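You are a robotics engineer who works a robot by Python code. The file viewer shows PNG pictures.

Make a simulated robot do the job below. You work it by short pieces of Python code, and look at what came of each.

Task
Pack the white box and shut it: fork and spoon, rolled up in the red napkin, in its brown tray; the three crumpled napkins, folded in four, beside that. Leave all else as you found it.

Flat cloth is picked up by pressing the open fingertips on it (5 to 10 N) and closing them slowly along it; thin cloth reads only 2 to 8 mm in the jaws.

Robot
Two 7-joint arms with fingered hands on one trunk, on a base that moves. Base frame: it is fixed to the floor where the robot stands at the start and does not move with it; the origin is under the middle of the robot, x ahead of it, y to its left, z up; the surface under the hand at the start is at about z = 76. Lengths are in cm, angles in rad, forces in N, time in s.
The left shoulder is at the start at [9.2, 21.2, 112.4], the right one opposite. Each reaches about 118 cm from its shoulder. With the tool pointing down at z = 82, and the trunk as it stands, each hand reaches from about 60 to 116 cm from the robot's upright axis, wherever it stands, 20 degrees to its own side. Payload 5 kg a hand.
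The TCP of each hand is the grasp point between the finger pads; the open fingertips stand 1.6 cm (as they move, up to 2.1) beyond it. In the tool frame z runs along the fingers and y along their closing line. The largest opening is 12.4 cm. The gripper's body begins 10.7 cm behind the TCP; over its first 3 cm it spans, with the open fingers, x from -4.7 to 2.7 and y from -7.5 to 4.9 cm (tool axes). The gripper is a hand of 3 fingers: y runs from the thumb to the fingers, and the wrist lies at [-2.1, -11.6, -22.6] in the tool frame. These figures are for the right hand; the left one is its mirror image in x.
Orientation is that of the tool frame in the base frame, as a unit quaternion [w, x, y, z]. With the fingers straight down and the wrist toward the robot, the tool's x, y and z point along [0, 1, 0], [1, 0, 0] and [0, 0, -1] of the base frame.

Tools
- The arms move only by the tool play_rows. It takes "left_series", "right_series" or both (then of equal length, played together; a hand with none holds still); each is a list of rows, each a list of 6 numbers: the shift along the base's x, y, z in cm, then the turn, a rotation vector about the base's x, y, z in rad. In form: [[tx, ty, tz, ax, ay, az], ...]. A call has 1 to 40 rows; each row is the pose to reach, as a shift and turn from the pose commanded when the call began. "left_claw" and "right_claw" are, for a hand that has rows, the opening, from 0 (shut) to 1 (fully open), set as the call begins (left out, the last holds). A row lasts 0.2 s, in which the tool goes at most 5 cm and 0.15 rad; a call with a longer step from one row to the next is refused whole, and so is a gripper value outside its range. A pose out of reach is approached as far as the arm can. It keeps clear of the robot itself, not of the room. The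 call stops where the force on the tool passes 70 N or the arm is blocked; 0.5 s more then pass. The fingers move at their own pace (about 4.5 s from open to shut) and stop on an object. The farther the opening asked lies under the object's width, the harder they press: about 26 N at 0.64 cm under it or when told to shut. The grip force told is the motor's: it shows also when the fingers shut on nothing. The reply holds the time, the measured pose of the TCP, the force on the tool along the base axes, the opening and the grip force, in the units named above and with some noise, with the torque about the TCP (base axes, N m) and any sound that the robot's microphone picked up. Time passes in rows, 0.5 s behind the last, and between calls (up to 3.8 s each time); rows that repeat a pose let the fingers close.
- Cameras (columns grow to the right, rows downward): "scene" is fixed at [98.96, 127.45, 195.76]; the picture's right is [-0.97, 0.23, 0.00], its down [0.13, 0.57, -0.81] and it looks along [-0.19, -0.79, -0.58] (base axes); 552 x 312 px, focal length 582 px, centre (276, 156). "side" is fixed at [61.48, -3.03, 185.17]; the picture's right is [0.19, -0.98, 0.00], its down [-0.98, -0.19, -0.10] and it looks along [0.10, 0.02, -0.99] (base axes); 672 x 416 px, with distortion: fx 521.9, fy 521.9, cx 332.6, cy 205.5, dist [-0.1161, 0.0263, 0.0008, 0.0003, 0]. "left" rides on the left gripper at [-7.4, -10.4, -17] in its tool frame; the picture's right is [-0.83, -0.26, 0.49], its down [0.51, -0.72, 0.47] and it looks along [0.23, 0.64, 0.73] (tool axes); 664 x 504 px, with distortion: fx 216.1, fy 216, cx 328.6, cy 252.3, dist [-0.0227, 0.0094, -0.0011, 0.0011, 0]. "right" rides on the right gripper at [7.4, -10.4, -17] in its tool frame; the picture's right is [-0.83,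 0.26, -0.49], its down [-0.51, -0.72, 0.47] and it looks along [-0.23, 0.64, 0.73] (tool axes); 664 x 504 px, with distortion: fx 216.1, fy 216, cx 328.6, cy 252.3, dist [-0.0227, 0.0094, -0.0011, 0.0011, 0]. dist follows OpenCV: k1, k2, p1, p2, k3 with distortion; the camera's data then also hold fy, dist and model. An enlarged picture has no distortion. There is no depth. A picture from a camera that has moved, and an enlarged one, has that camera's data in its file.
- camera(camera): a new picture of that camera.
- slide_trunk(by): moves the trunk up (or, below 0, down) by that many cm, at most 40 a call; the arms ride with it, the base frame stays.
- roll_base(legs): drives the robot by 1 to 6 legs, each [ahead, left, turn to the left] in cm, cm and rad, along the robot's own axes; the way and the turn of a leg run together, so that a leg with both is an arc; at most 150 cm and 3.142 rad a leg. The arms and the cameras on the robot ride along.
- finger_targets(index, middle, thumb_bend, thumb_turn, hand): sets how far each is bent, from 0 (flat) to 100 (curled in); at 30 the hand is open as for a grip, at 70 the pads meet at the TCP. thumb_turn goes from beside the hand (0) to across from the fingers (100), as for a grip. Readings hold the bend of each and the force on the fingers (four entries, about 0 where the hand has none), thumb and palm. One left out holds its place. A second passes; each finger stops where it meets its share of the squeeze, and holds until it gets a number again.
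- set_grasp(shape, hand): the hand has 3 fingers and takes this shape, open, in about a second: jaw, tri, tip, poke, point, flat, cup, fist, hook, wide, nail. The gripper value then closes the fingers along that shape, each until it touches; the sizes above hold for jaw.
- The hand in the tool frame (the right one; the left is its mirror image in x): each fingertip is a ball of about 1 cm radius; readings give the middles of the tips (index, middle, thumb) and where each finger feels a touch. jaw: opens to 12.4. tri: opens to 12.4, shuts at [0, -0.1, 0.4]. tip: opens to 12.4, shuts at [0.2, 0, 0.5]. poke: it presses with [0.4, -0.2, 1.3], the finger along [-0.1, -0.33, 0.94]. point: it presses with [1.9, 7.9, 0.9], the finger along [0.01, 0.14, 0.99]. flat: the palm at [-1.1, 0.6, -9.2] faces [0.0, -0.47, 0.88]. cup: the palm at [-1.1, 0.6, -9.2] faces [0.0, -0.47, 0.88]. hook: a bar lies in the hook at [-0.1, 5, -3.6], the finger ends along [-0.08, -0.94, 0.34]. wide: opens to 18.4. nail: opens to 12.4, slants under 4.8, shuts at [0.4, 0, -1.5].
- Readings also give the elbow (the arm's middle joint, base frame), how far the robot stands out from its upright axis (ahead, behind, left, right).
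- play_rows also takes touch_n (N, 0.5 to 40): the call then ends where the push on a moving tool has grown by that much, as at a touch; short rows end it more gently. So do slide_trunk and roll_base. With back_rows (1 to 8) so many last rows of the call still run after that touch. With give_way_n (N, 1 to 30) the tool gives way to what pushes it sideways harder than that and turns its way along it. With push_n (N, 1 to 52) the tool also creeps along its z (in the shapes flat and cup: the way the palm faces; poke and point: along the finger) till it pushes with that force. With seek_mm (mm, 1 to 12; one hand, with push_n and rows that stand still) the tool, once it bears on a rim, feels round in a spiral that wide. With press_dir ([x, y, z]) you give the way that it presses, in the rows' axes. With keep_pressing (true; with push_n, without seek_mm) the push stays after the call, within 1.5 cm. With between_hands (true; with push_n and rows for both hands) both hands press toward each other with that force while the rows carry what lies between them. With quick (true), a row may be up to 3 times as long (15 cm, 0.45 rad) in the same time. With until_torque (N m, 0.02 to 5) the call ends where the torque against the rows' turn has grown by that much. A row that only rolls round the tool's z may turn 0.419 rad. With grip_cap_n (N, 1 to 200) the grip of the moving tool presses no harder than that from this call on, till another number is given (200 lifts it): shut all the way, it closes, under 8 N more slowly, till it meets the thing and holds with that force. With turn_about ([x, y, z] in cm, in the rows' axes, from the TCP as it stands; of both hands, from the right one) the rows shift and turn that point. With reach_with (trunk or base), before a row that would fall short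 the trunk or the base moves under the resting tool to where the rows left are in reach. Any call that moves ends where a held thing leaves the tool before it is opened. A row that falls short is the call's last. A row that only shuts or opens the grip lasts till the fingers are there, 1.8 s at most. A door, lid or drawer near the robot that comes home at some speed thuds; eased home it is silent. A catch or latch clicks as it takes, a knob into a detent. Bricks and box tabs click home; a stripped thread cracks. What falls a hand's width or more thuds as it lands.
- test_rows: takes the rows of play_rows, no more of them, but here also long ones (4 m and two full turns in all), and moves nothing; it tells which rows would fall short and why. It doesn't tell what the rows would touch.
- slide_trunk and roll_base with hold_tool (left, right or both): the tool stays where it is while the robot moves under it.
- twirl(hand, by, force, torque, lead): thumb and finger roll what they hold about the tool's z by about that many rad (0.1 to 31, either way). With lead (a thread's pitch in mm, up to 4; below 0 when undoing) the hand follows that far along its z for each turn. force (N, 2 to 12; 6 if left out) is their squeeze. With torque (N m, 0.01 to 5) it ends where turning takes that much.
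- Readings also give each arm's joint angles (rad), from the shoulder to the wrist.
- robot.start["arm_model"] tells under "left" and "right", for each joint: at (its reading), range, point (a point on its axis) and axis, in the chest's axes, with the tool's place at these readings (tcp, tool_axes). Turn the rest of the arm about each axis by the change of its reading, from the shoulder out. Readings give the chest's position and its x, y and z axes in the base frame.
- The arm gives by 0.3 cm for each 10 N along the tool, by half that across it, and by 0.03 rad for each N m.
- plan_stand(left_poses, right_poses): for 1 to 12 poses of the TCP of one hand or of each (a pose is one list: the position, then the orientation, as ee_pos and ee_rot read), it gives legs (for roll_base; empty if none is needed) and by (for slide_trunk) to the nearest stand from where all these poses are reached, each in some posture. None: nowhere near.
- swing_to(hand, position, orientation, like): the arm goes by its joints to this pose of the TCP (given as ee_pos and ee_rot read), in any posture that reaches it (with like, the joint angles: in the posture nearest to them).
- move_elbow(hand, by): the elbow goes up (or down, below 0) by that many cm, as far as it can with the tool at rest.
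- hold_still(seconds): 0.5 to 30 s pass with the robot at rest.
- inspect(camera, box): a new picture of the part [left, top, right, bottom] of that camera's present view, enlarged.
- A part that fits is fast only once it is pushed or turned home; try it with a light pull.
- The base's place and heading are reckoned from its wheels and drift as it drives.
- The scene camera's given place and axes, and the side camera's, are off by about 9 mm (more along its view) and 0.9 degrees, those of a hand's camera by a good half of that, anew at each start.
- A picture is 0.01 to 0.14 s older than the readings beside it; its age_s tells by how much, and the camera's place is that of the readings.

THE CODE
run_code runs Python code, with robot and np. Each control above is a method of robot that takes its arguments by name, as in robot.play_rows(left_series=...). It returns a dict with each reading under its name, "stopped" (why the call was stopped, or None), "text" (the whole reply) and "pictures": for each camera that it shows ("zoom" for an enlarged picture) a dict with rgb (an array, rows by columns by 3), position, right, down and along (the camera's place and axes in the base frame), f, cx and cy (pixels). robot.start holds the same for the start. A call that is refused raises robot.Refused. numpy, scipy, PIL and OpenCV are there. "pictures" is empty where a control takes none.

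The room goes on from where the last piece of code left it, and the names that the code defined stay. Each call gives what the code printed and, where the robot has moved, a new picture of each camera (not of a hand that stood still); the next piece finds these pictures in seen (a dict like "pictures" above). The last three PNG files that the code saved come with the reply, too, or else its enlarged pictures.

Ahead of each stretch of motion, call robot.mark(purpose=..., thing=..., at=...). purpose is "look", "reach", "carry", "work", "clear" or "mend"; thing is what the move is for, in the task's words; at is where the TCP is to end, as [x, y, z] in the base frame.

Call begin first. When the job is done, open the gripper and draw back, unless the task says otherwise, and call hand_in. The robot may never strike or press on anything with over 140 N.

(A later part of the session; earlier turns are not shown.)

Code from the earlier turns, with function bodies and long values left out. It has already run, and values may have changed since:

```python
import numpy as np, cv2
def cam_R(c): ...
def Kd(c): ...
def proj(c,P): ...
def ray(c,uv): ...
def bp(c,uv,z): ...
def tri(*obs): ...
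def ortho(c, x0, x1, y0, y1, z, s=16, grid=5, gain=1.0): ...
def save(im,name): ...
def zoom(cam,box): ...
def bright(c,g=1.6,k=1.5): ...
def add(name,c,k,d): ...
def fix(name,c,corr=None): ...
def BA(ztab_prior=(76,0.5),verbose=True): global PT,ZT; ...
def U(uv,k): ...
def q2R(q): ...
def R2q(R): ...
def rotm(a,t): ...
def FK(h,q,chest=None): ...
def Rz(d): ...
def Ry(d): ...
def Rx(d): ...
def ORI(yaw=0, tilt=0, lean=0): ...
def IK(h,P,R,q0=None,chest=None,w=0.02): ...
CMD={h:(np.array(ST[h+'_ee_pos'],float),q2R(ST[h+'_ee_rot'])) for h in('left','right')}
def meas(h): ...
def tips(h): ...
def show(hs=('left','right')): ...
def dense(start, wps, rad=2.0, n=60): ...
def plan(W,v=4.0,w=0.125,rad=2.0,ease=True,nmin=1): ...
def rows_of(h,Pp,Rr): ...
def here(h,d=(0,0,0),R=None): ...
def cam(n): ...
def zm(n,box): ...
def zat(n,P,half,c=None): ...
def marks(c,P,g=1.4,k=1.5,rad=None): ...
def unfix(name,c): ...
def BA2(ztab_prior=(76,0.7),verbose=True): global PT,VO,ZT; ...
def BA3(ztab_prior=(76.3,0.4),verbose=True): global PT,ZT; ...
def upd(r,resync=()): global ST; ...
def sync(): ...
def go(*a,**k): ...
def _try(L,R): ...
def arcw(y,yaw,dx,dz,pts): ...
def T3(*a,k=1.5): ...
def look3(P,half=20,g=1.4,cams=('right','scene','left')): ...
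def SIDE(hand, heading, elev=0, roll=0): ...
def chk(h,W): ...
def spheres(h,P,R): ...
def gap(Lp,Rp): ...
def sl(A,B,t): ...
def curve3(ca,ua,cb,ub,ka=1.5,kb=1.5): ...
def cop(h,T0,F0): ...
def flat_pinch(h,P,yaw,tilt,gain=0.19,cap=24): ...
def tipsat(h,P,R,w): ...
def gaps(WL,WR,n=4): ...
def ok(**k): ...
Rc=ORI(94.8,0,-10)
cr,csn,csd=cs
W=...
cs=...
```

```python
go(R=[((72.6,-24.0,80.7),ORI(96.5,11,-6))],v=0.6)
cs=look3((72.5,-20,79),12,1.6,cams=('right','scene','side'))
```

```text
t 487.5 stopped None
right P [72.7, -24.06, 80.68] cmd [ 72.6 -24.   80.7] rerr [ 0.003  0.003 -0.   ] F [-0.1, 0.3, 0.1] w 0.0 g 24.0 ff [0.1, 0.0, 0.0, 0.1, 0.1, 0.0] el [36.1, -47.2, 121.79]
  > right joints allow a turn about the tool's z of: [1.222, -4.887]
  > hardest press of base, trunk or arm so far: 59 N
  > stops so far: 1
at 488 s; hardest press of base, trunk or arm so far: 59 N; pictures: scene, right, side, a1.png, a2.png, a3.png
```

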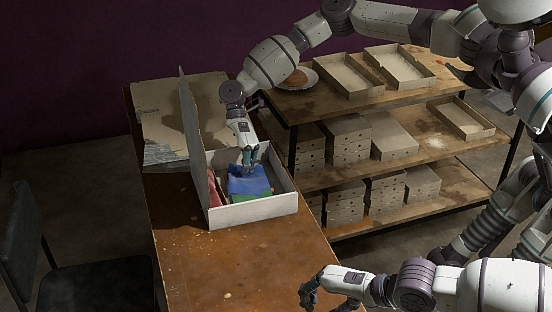

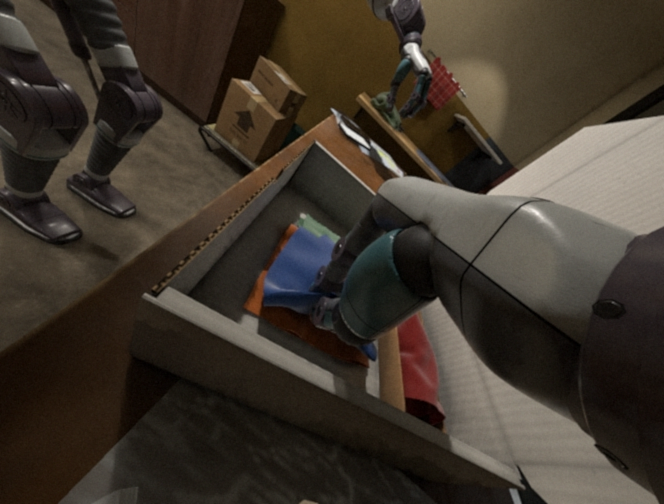

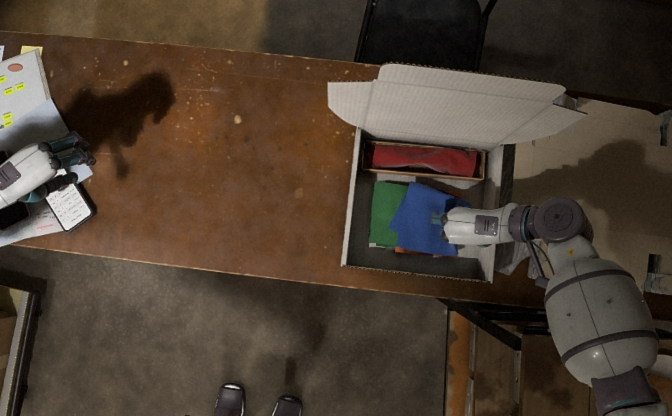

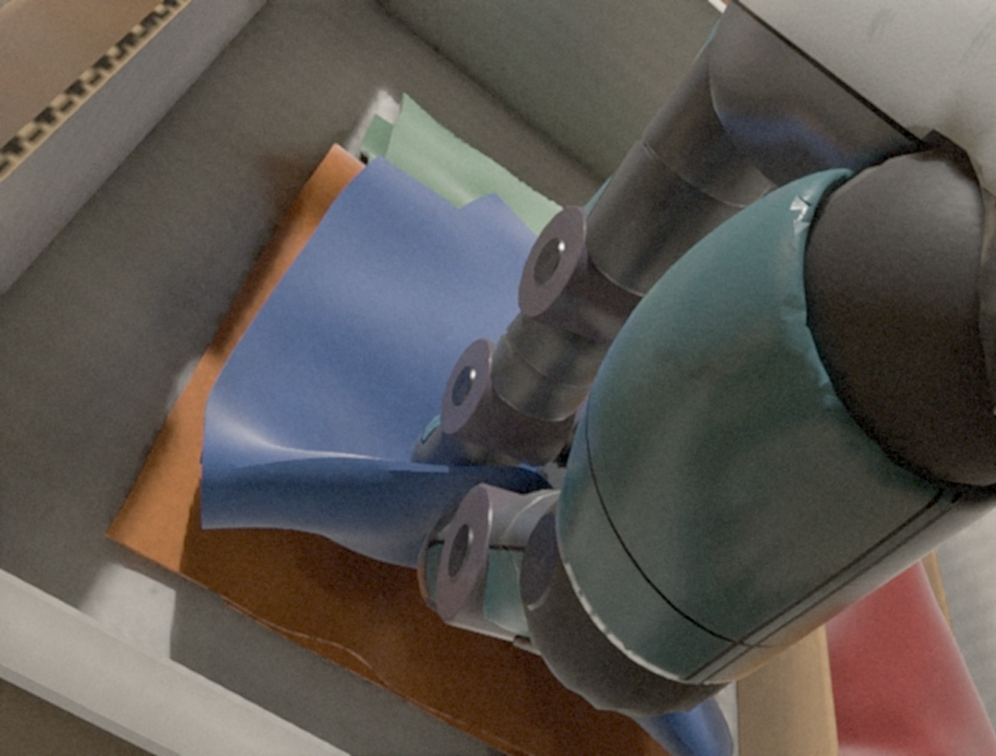

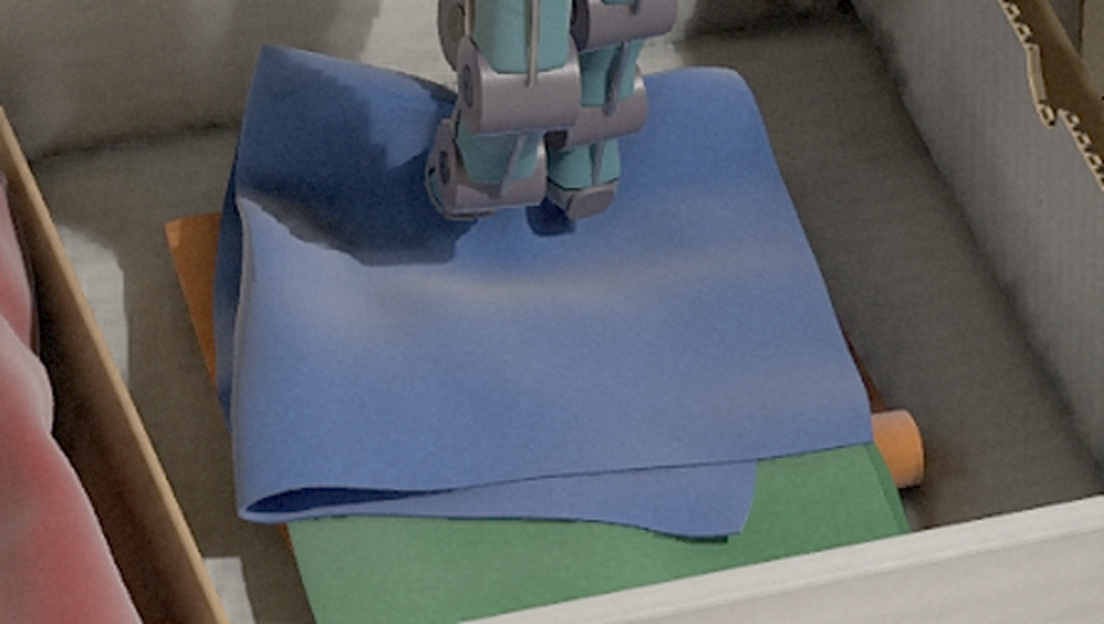

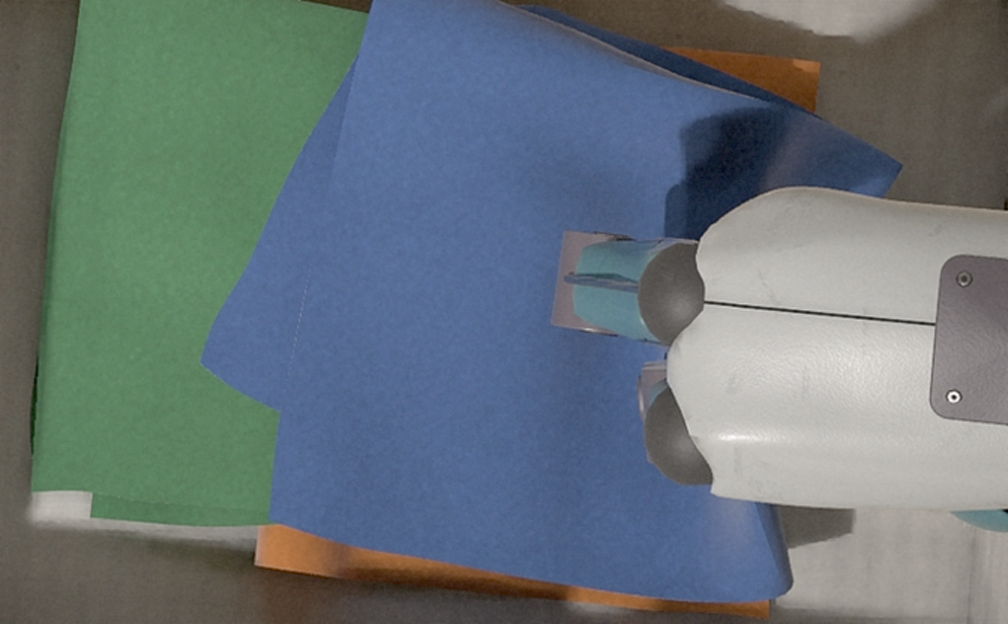

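```python
RL0=CMD['left'][1];RLs=SIDE('left',-8,-18)
Rd=ORI(90,0,0)
WR=[((72.5,-21.8,84.8),ORI(94.8,7,-8)),((72.3,-17.5,89.5),Rc),((72.3,-13,94.5),Rc),((72.5,-9,101.5),Rc),((74,5,109),ORI(92,0,-5)),((77,22,115),Rd)]
WL=[((67.8,45,93.5),sl(RL0,RLs,.08)),((67.3,43,94.5),sl(RL0,RLs,.2)),((66.5,40,96),sl(RL0,RLs,.35)),((65.5,36,98.5),sl(RL0,RLs,.55)),((64.5,29,102.5),sl(RL0,RLs,.8)),((64.5,23,106),RLs)]
print(gaps(WL,WR,1));chk('left',WL);chk('right',WR);ok(L=WL,R=WR)
```

```text
[(58.4, 67.5), (51.9, 60.9), (44.6, 53.3), (37.5, 45.6), (20.1, 26.6), (12.1, 15.4)]
left [67.8 45.  93.5] [ 1.25  1.42 -1.13  2.04  1.06 -0.28  0.4 ] 0.0 [[15.0, 80.0, 120.0], [52.0, 58.0, 109.0]]
left [67.3 43.  94.5] [ 0.79  1.38 -0.68  2.13  0.42 -0.33  1.14] 0.0 [[13.0, 79.0, 116.0], [49.0, 55.0, 107.0]]
left [66.5 40.  96. ] [ 0.43  1.16 -0.28  2.24  0.14 -0.56  1.44] 0.0 [[10.0, 76.0, 106.0], [45.0, 50.0, 106.0]]
left [65.5 36.  98.5] [ 0.38  0.8  -0.2   2.37 -0.12 -0.88  1.62] 0.0 [[8.0, 67.0, 92.0], [41.0, 41.0, 105.0]]
left [ 64.5  29.  102.5] [ 0.45  0.3  -0.34  2.44 -0.57 -1.24  1.76] 0.0 [[10.0, 46.0, 80.0], [40.0, 27.0, 107.0]]
left [ 64.5  23.  106. ] [ 0.57  0.01 -0.52  2.36 -0.96 -1.51  1.99] 0.0 [[16.0, 32.0, 79.0], [41.0, 15.0, 111.0]]
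right [ 72.5 -21.8  84.8] [ 2.05  1.02 -2.06  1.44 -0.59  0.92  1.35] 0.0 [[35.0, -48.0, 125.0], [73.0, -36.0, 106.0]]
right [ 72.3 -17.5  89.5] [ 2.2   1.   -2.14  1.61 -0.78  0.82  1.59] 0.0 [[35.0, -48.0, 129.0], [71.0, -29.0, 112.0]]
right [ 72.3 -13.   94.5] [ 2.29  0.96 -2.14  1.67 -0.8   0.82  1.72] 0.0 [[36.0, -47.0, 132.0], [71.0, -25.0, 117.0]]
right [ 72.5  -9.  101.5] [ 2.39  0.92 -2.13  1.71 -0.8   0.85  1.84] 0.0 [[37.0, -45.0, 136.0], [72.0, -21.0, 124.0]]
right [ 74   5 109] [ 2.46  0.66 -2.1   1.64 -0.72  0.85  2.1 ] 0.0 [[43.0, -36.0, 141.0], [75.0, -7.0, 132.0]]
right [ 77  22 115] [ 2.45  0.33 -2.02  1.37 -0.61  0.92  2.26] 0.0 [[49.0, -22.0, 144.0], [79.0, 10.0, 138.0]]
19 rows: every row is in reach
at 488 s; hardest press of base, trunk or arm so far: 59 N; pictures: scene, side
```

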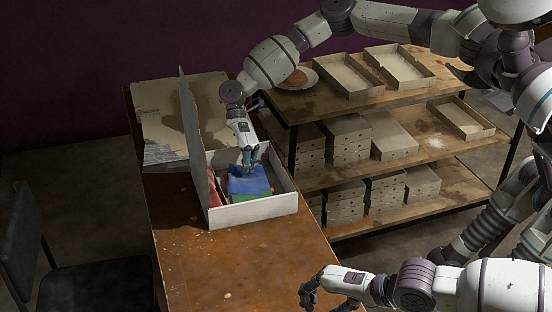

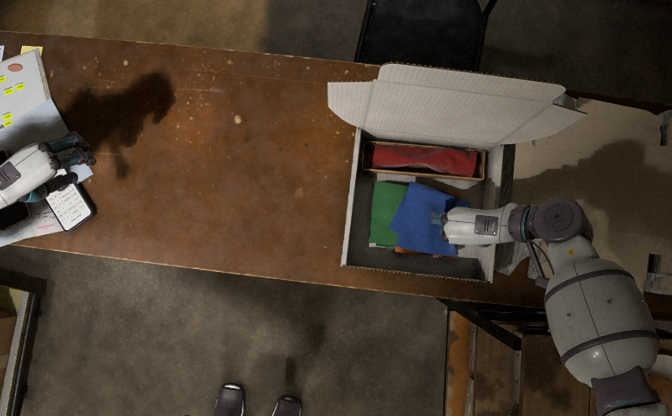

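```python
robot.mark(purpose='mend',thing='blue napkin (folded unevenly; fold it again)',at=[77,22,115])
go(L=WL,R=WR,lc=2.8,v=3,rad=3)
cs=look3((74,22,106),11,1.7,cams=('right','scene','left'))
```

```text
t 492.7 stopped None
left P [64.52, 23.03, 105.97] cmd [ 64.5  23.  106. ] rerr [ 0.004  0.006 -0.001] F [-1.3, -0.2, 0.2] w 2.88 g 0.1 ff [0.0, 0.0, 0.0, 0.0, 0.0, 0.1] el [22.3, 41.81, 81.41]
right P [76.94, 22.06, 114.95] cmd [ 77.  22. 115.] rerr [-0.002 -0.004 -0.002] F [-0.2, 0.1, -0.3] w 0.0 g 24.1 ff [0.0, 0.1, 0.0, 0.1, 0.0, 0.0] el [49.21, -21.62, 144.6]
  > left joints allow a turn about the tool's z of: [6.283, -1.222]
  > right joints allow a turn about the tool's z of: [0.698, -5.585]
  > hardest press of base, trunk or arm so far: 59 N
  > stops so far: 1
at 494 s; hardest press of base, trunk or arm so far: 59 N; pictures: scene, right, left, side, a1.png, a2.png, a3.png
```

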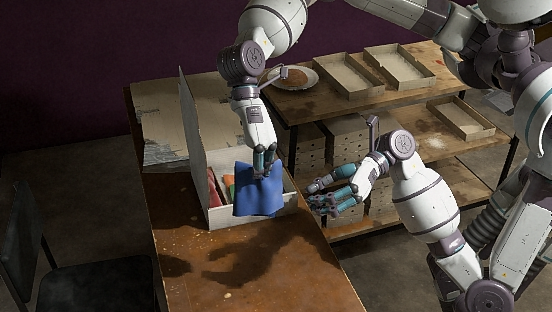

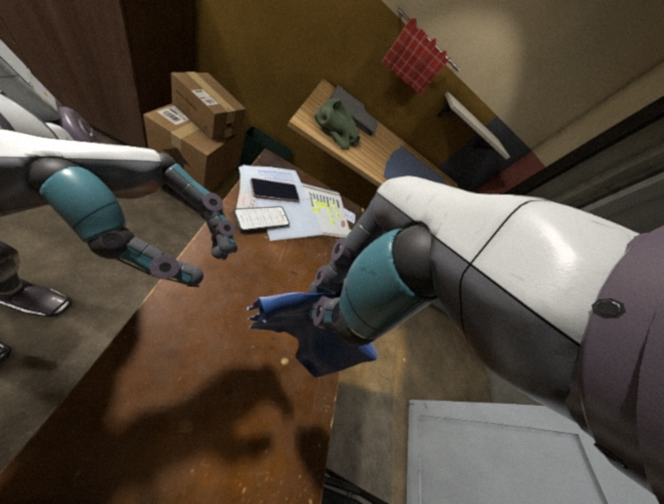

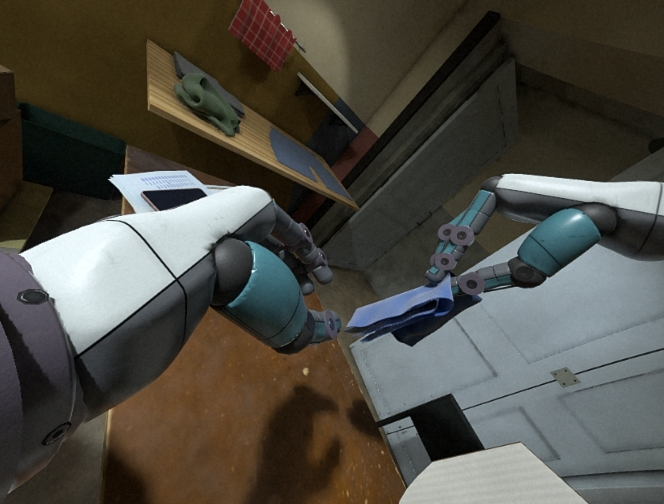

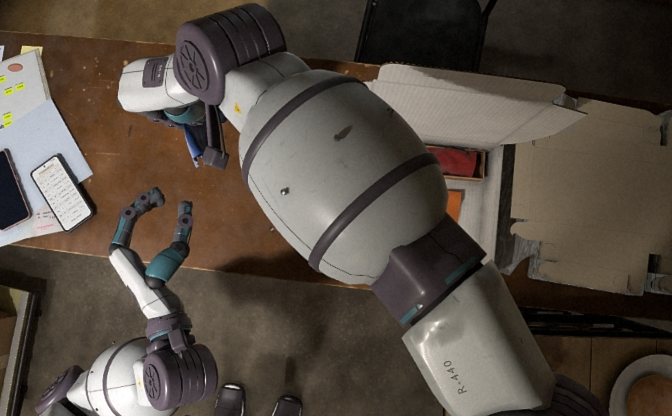

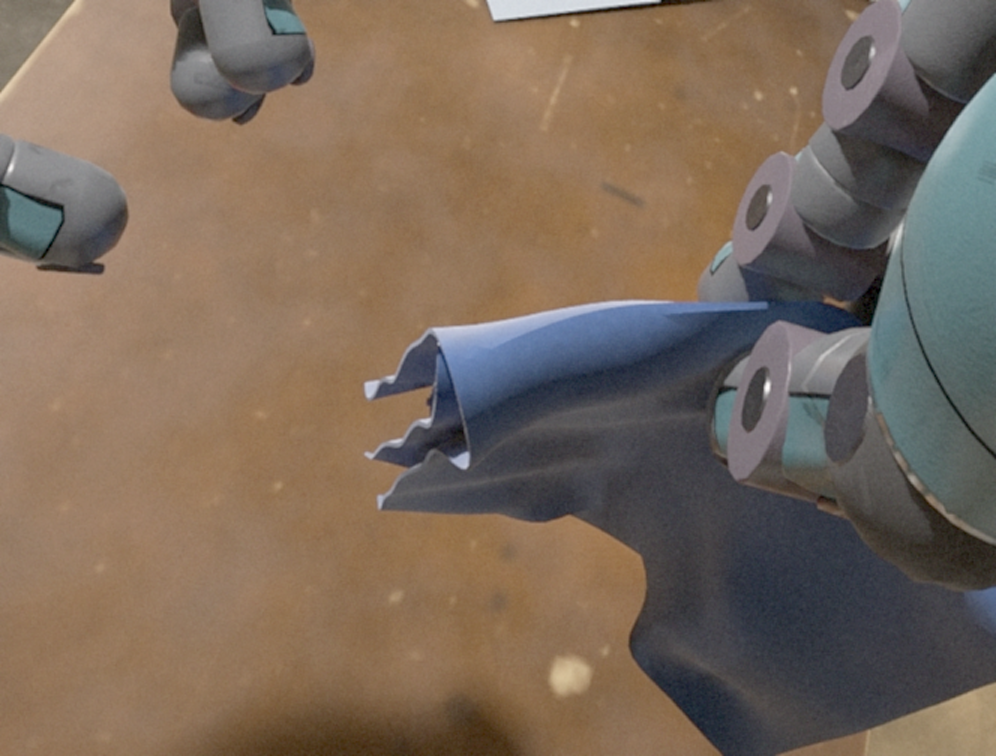

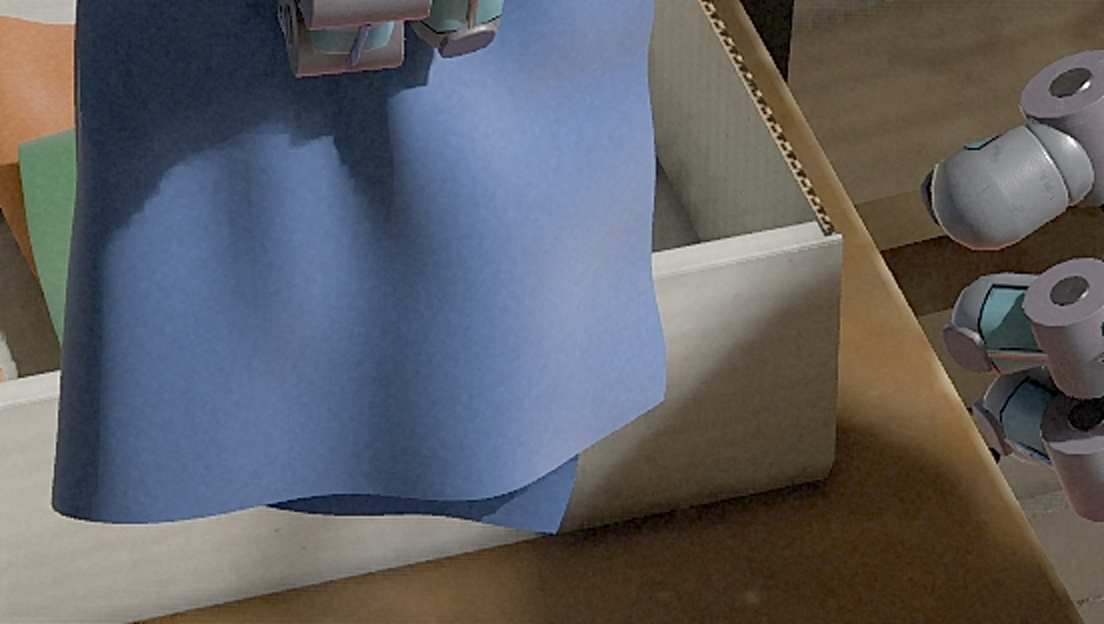

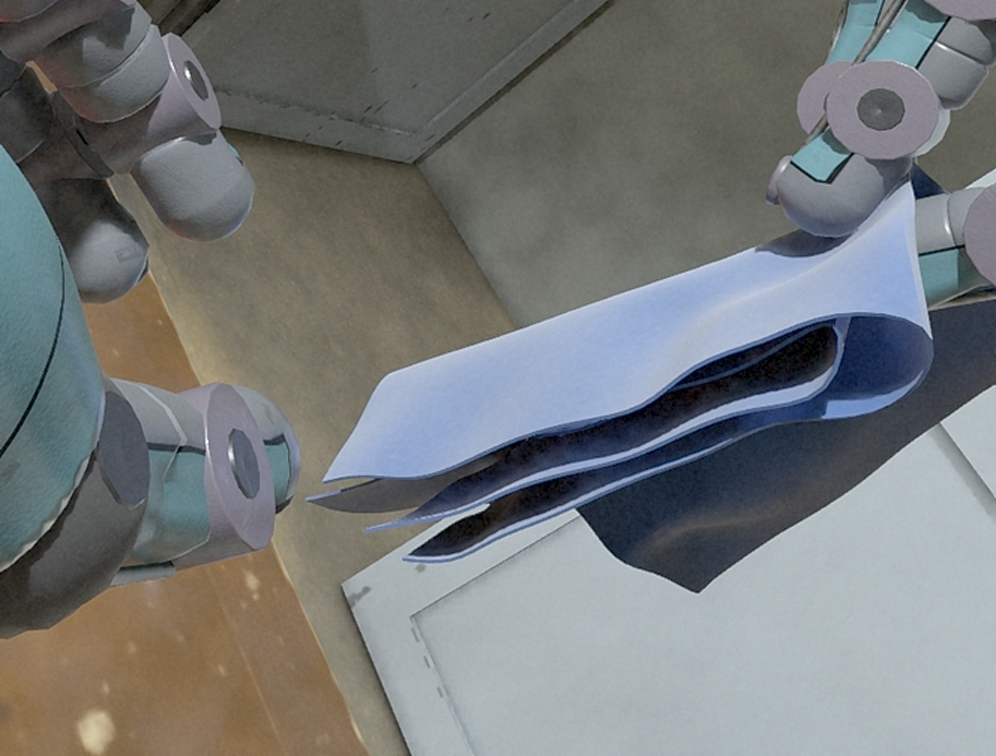

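```python
cr,csn,cl=cs
print('T',tri((cr,U((366,385),1.5)),(cl,U((323,481),1.5)),(csn,U((665,400),2))),tri((cr,U((366,385),1.5)),(cl,U((323,481),1.5))))
print('inner f',tri((cl,U((307,499),1.5)),(csn,U((557,533),2))))
print('inner t',tri((cr,U((366,456),1.5)),(cl,U((366,529),1.5))))
print('N',tri((cr,U((379,503),1.5)),(cl,U((403,559),1.5))))
print('T edge');curve3(cl,[(323,481),(420,477),(520,438),(630,410),(720,355),(830,318),(915,325)],csn,[(665,400),(664,340),(652,280),(657,170),(648,70),(655,0)],1.5,2)
print('T bottom');curve3(csn,[(665,400),(620,427),(575,455),(510,490),(450,500),(330,495)],cl,[(323,481),(345,445),(365,410),(388,374)],2,1.5)
a=zat('left',(72,21.5,104),4);save(bright(a,1.8,1.5),'a1.png')
b=zat('right',(72,21.5,104),4);save(bright(b,1.8,1.5),'a2.png')
c=zat('side',(73,21.5,105),7);save(bright(c,1.8,1.5),'a3.png')
```

```text
T (array([ 71.5 ,  21.45, 102.6 ]), [array([-5.3,  2.1]), array([10.1, -1.9]), array([3.4, 6.7])]) (array([ 71.66,  21.7 , 102.09]), [array([-0.9,  1.7]), array([-0.4, -2. ])])
inner f (array([ 73.82,  21.98, 100.05]), [array([6.2, 2. ]), array([4.2, 4.1])])
inner t (array([ 72.48,  20.4 , 102.02]), [array([ 1.1, -2.2]), array([0.5, 2.6])])
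N (array([ 73.26,  19.6 , 102.05]), [array([ 1.5, -2.9]), array([0.8, 3.3])])
T edge
(323, 481) [ 71.4   21.32 102.55] [665. 400.] 9.1
(420, 477) [ 71.58  20.53 104.47] [659. 314.] 0.2
(520, 438) [ 71.58  20.08 106.98] [655. 204.] 0.1
(630, 410) [ 71.57  19.43 109.29] [650.  94.] 0.2
(720, 355) [ 71.52  19.38 111.32] [654.  11.] 0.1
(830, 318) [ 71.87  19.53 112.61] [655.   0.] 32.0
(915, 325) [ 72.    19.19 113.14] [655.   0.] 61.9
T bottom
(665, 400) [ 71.94  22.58 103.97] [372. 400.] 0.1
(620, 427) [ 73.01  23.21 103.99] [388. 374.] 0.1
(575, 455) [ 73.91  23.45 103.53] [388. 374.] 2.5
(510, 490) [ 75.17  23.75 102.92] [388. 374.] 7.3
(450, 500) [ 76.18  23.84 102.6 ] [388. 374.] 15.6
(330, 495) [ 78.03  23.82 102.24] [388. 374.] 36.9
at 494 s; hardest press of base, trunk or arm so far: 59 N; pictures: a1.png, a2.png, a3.png
```

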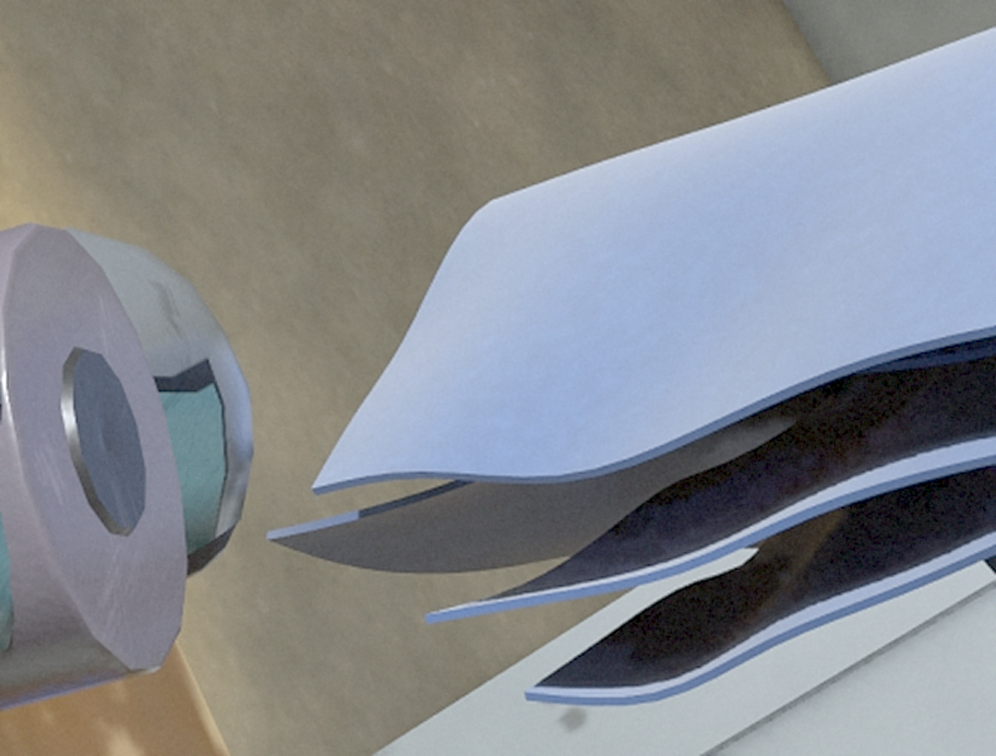

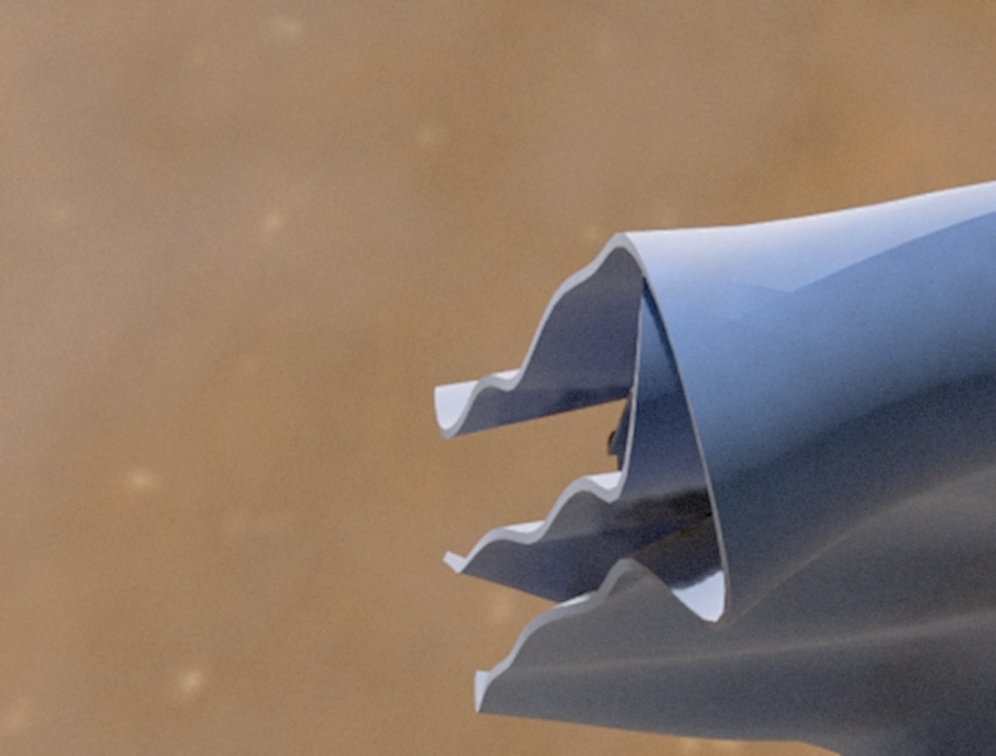

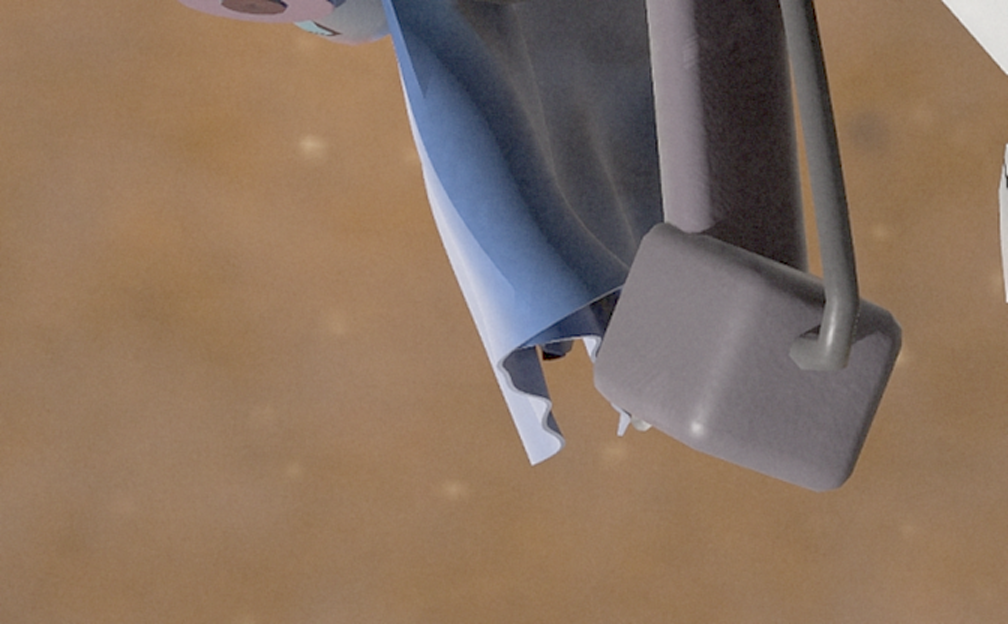

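```python
print('T');ET=curve3(a,[(315,490),(370,477),(420,474),(500,478),(560,478),(640,462),(720,428)],b,[(436,388),(436,410),(440,430),(448,435),(460,420),(478,385),(495,376),(515,384),(530,345),(555,295)])
print('inner t');EI=curve3(a,[(428,620),(480,612),(560,595),(640,575),(720,540),(800,497)],b,[(447,555),(457,570),(475,550),(495,532),(530,537),(550,510),(575,483),(600,485),(615,497)])
print('T',tri((a,U((315,490),1.5)),(b,U((436,388),1.5))),tri((c,U((532,464),1.5)),(a,U((315,490),1.5))))
print('inner t',tri((a,U((428,620),1.5)),(b,U((447,555),1.5))),tri((c,U((621,435),1.5)),(a,U((428,620),1.5))))
print('inner f',tri((a,U((268,537),1.5)),(b,U((610,450),1.5))),tri((c,U((545,360),1.5)),(a,U((268,537),1.5))))
o=np.array(b['position'])
for u in [(448,435),(630,400)]:
    d=ray(b,U(u,1.5))[0];print(o+d*(104.0-o[2])/d[2])
print(tips('left'), 'thumb seen by right', proj(cr,tips('left')[2])*1.5)
```

```text
T
(315, 490) [ 71.93  21.69 101.87] [456. 425.] 0.1
(370, 477) [ 71.7   21.45 102.61] [437. 415.] 0.2
(420, 474) [ 71.85  21.28 102.98] [453. 429.] 0.2
(500, 478) [ 71.79  20.93 103.73] [448. 435.] 4.4
(560, 478) [ 71.76  20.7  104.28] [448. 435.] 8.4
(640, 462) [ 71.71  20.45 105.04] [448. 435.] 8.5
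(720, 428) [ 71.66  20.26 105.82] [448. 435.] 2.6
inner t
(428, 620) [ 72.52  20.51 102.  ] [457. 570.] 5.6
(480, 612) [ 72.47  20.34 102.55] [457. 570.] 6.6
(560, 595) [ 72.4   20.09 103.38] [457. 570.] 6.7
(640, 575) [ 72.34  19.87 104.19] [457. 570.] 5.8
(720, 540) [ 72.26  19.69 105.02] [457. 570.] 0.2
(800, 497) [ 72.25  19.63 105.83] [476. 549.] 0.2
T (array([ 71.61,  21.7 , 102.13]), [array([-1.9, -9. ]), array([-4.3,  8. ])]) (array([ 71.35,  21.52, 102.3 ]), [array([0.5, 0. ]), array([-0.4, -0.9])])
inner t (array([ 72.38,  20.52, 102.11]), [array([-2. , -8.6]), array([-4.3,  7.8])]) (array([ 72.03,  20.33, 102.33]), [array([ 0.1, -0. ]), array([-0.2, -0.1])])
inner f (array([ 73.38,  22.34, 100.19]), [array([ -4.4, -24.2]), array([-11.4,  21.5])]) (array([ 73.19,  22.14, 100.28]), [array([7.2, 1.1]), array([ -3.1, -12.3])])
[ 71.77410366  20.89041897 104.        ]
[ 72.92721355  21.79451601 104.        ]
[[ 65.63588604  25.27326203 106.70550923]
 [ 64.76159206  25.41489168 104.2599927 ]
 [ 64.48444159  20.45990655 105.83305022]] thumb seen by right [[ 42.3606097  227.72591629]]
at 494 s; hardest press of base, trunk or arm so far: 59 N; pictures: none, as the robot has not moved
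```

```python
Pm,Rm=meas('left');th=(tips('left')[2]-Pm)@Rm;print(th)
Rq=SIDE('left',14,-10)
u=np.array([np.cos(np.radians(38)),np.sin(np.radians(38)),0])
G=np.array([71.85,20.45,103.55])
def tcp_for(thumb): return np.array(thumb)-Rq@th
W=[(tcp_for(G-4.5*u)+[0,0,.5],sl(RLs,Rq,.8)),(tcp_for(G-1.5*u),Rq)]
print([w[0].round(1) for w in W],gap(W[-1],CMD['right']));chk('left',W)
if ok(L=W):
    robot.mark(purpose='reach',thing='blue napkin corner',at=tcp_for(G+0.7*u).round(1).tolist())
    go(L=W,v=2,rad=1.5)
    a,b,c=look3(G,4.5,1.8,cams=('left','right','side'))
```

```text
[ 0.02 -2.55  0.35]
[array([ 67.4,  20.1, 104.1]), array([ 69.7,  21.9, 103.6])] (np.float64(10.1), 7, 7)
left [ 67.4  20.1 104.1] [ 0.79  0.09 -0.78  2.08 -1.2  -1.85  2.36] 0.0 [[25.0, 35.0, 82.0], [47.0, 5.0, 107.0]]
left [ 69.7  21.9 103.6] [ 0.82  0.08 -0.74  2.   -1.22 -1.85  2.42] 0.0 [[27.0, 34.0, 82.0], [51.0, 5.0, 105.0]]
5 rows: every row is in reach
t 496.0 stopped None
left P [69.76, 22.01, 103.68] cmd [ 69.72  21.92 103.63] rerr [ 0.005 -0.001 -0.   ] F [-1.7, 0.2, 0.0] w 2.88 g 0.1 ff [0.0, 0.0, 0.0, 0.0, 0.0, 0.0] el [26.21, 34.11, 82.19]
  > left joints allow a turn about the tool's z of: [6.283, -1.222]
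  > hardest press of base, trunk or arm so far: 59 N
  > stops so far: 1
at 496 s; hardest press of base, trunk or arm so far: 59 N; pictures: scene, left, side, a1.png, a2.png, a3.png
```

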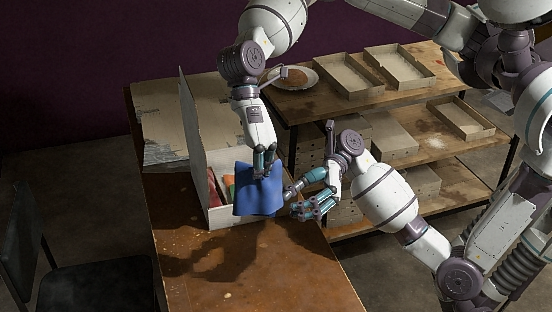

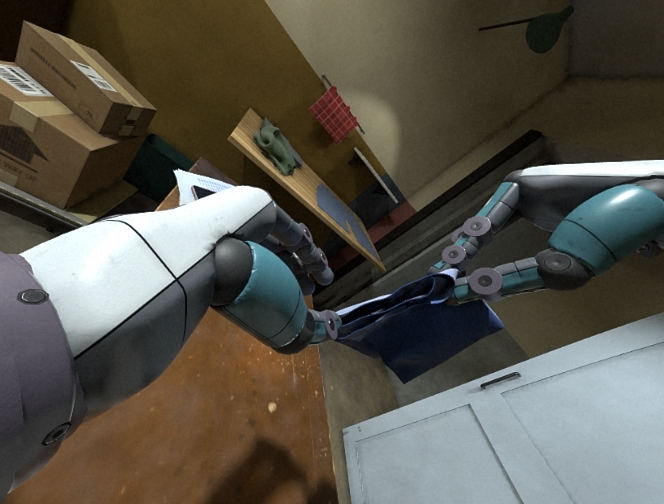

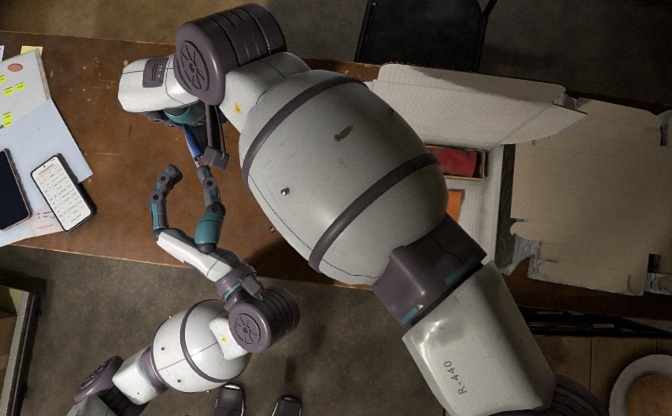

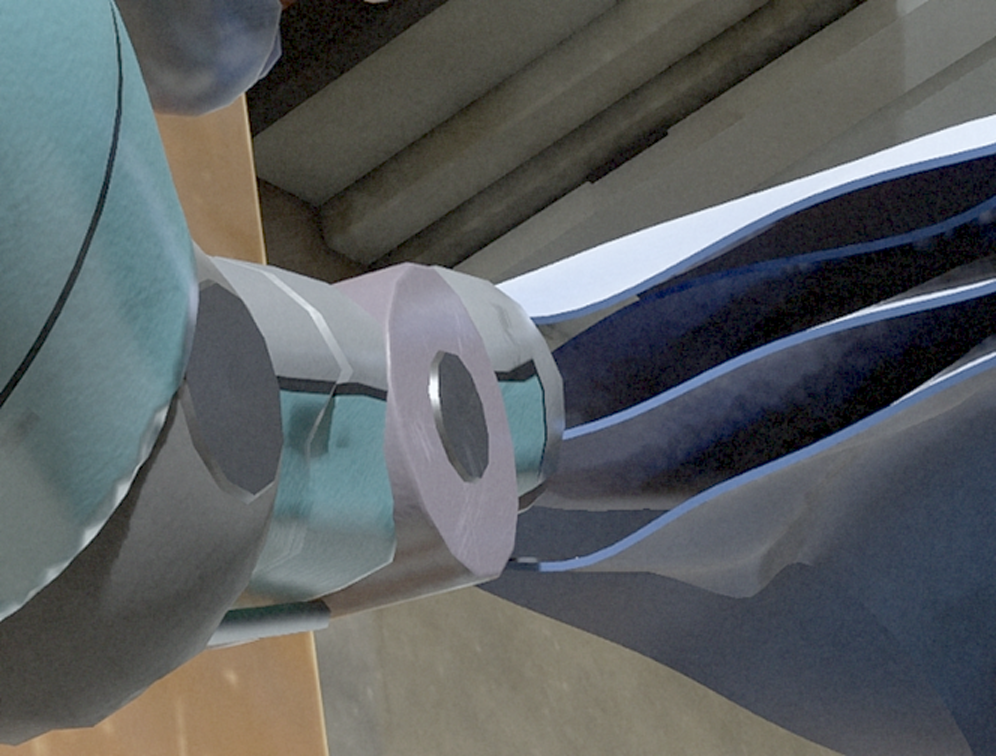

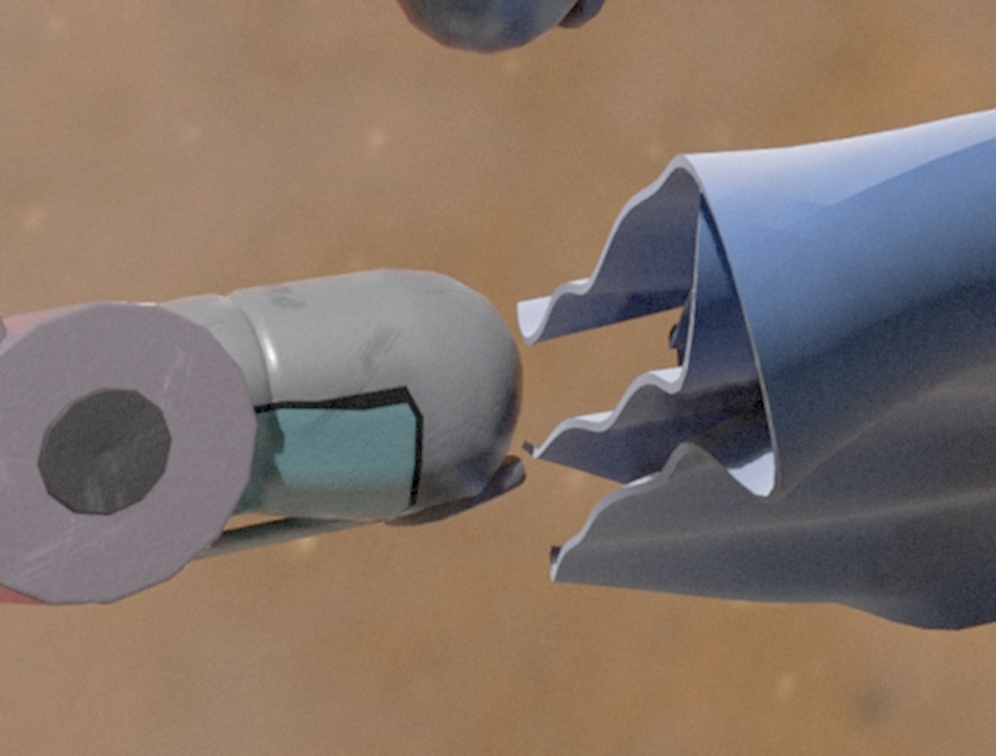

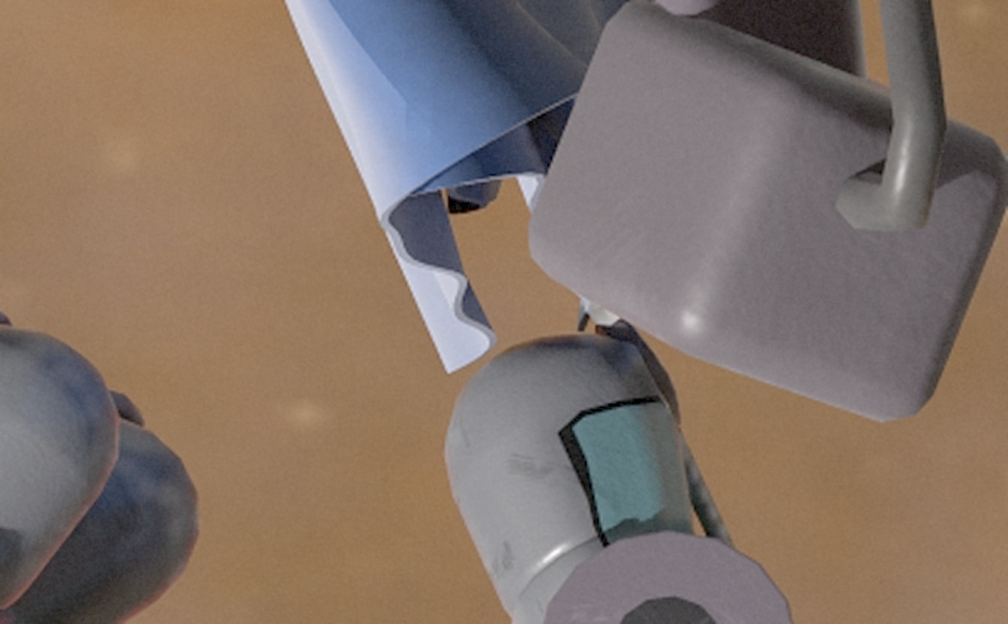

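```python
W=[(tcp_for([71.6,20.35,103.55]),Rq),(tcp_for([72.35,21.6,103.55]),Rq)]
go(L=W,v=0.7,rad=0.5)
a,b,c=look3(G+[.5,1,0],4.5,1.8,cams=('left','right','side'))
```

```text
t 497.5 stopped None
left P [71.39, 24.03, 103.64] cmd [ 71.4   23.99 103.63] rerr [ 0.003 -0.    -0.001] F [-1.6, -0.1, -0.3] w 2.88 g 0.1 ff [0.1, 0.1, 0.1, 0.0, 0.1, 0.1] el [26.59, 35.09, 82.39]
  > left joints allow a turn about the tool's z of: [6.283, -1.222]
  > hardest press of base, trunk or arm so far: 59 N
  > stops so far: 1
at 498 s; hardest press of base, trunk or arm so far: 59 N; pictures: scene, left, side, a1.png, a2.png, a3.png
```

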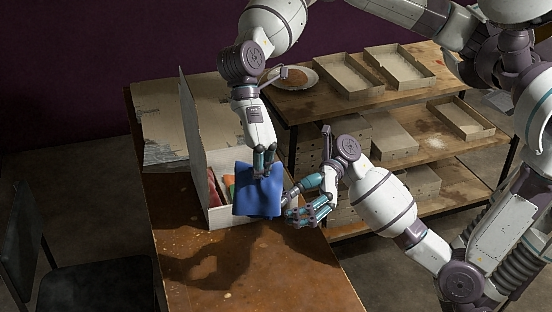

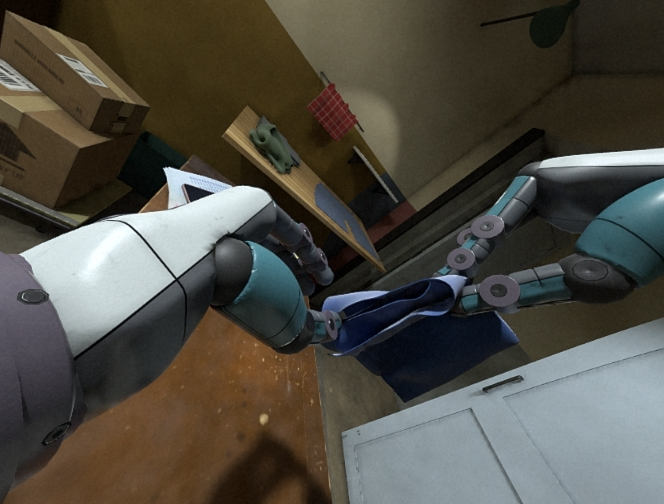

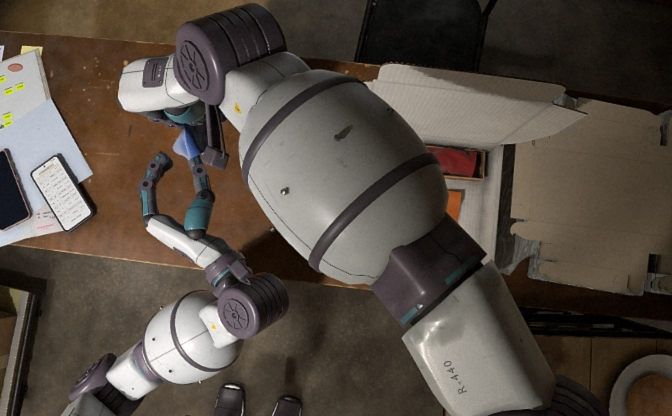

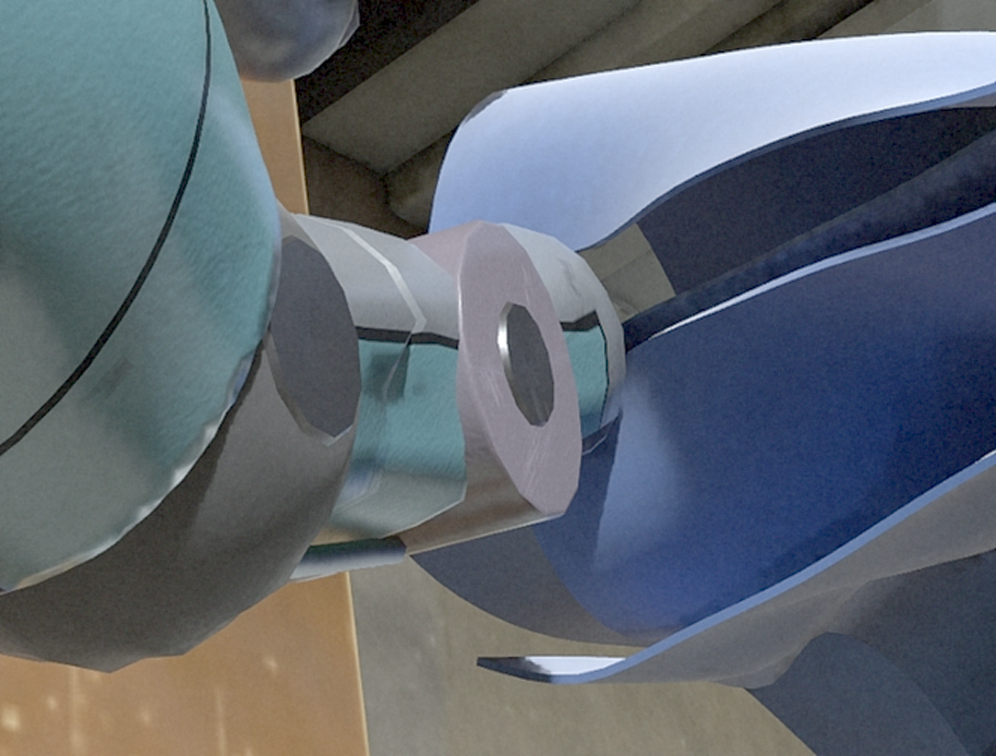

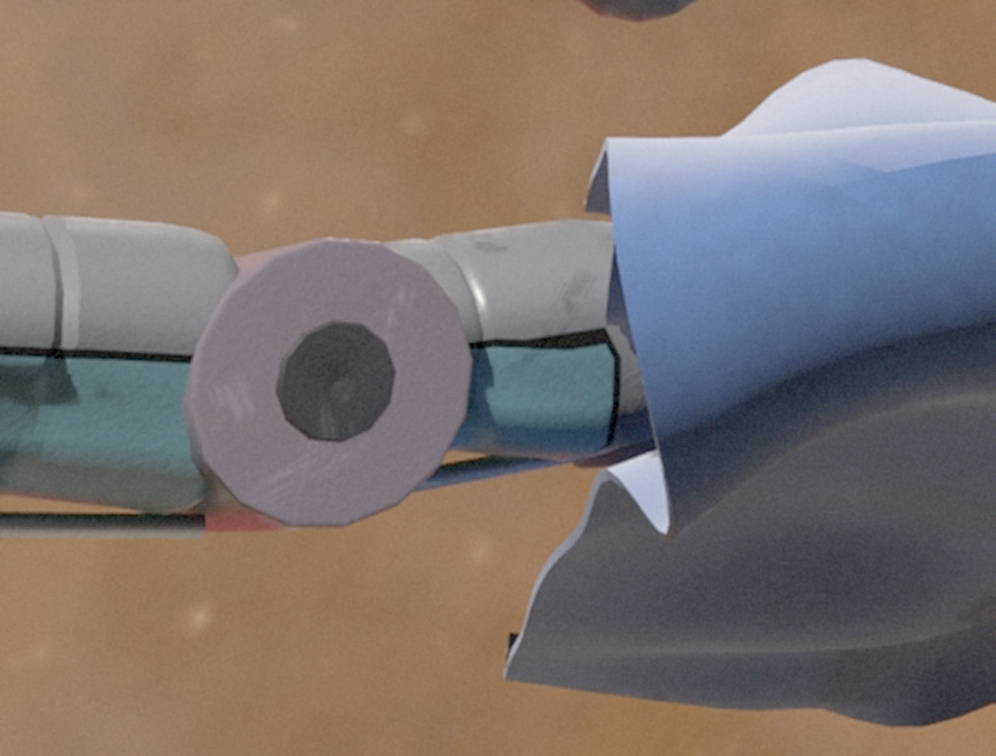

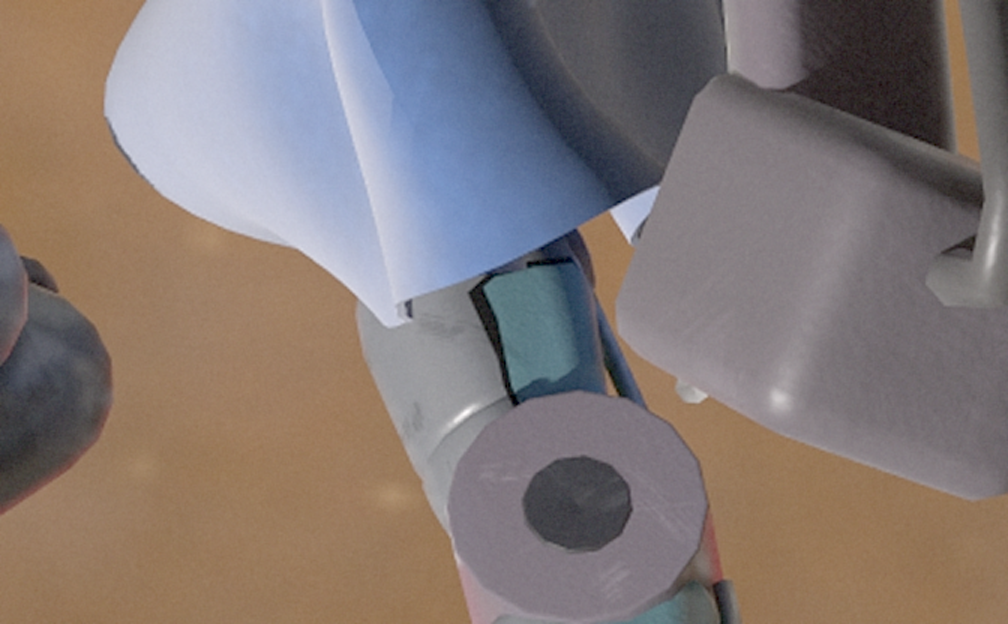

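```python
Rq=SIDE('left',10,-6)
W=[((69.6,22.6,103.2),sl(CMD['left'][1],Rq,.5)),((69.8,21.6,101.1),Rq),((71.3,21.8,100.9),Rq)]
if ok(L=W):
    robot.mark(purpose='reach',thing='blue napkin corner',at=[74.5,22.5,101])
    go(L=W,v=1.4,rad=1)
    a,b,c=look3([73.5,22,101.5],5,1.8,cams=('left','scene','side'))
```

```text
3 rows: every row is in reach
t 499.4 stopped None
left P [71.3, 21.86, 100.92] cmd [ 71.3  21.8 100.9] rerr [ 0.003 -0.004  0.003] F [-1.7, 0.0, 0.1] w 2.88 g 0.0 ff [0.1, 0.0, 0.0, 0.1, 0.0, 0.0] el [24.6, 36.29, 81.6]
  > left joints allow a turn about the tool's z of: [6.283, -1.222]
  > hardest press of base, trunk or arm so far: 59 N
  > stops so far: 1
at 500 s; hardest press of base, trunk or arm so far: 59 N; pictures: scene, left, side, a1.png, a2.png, a3.png
```

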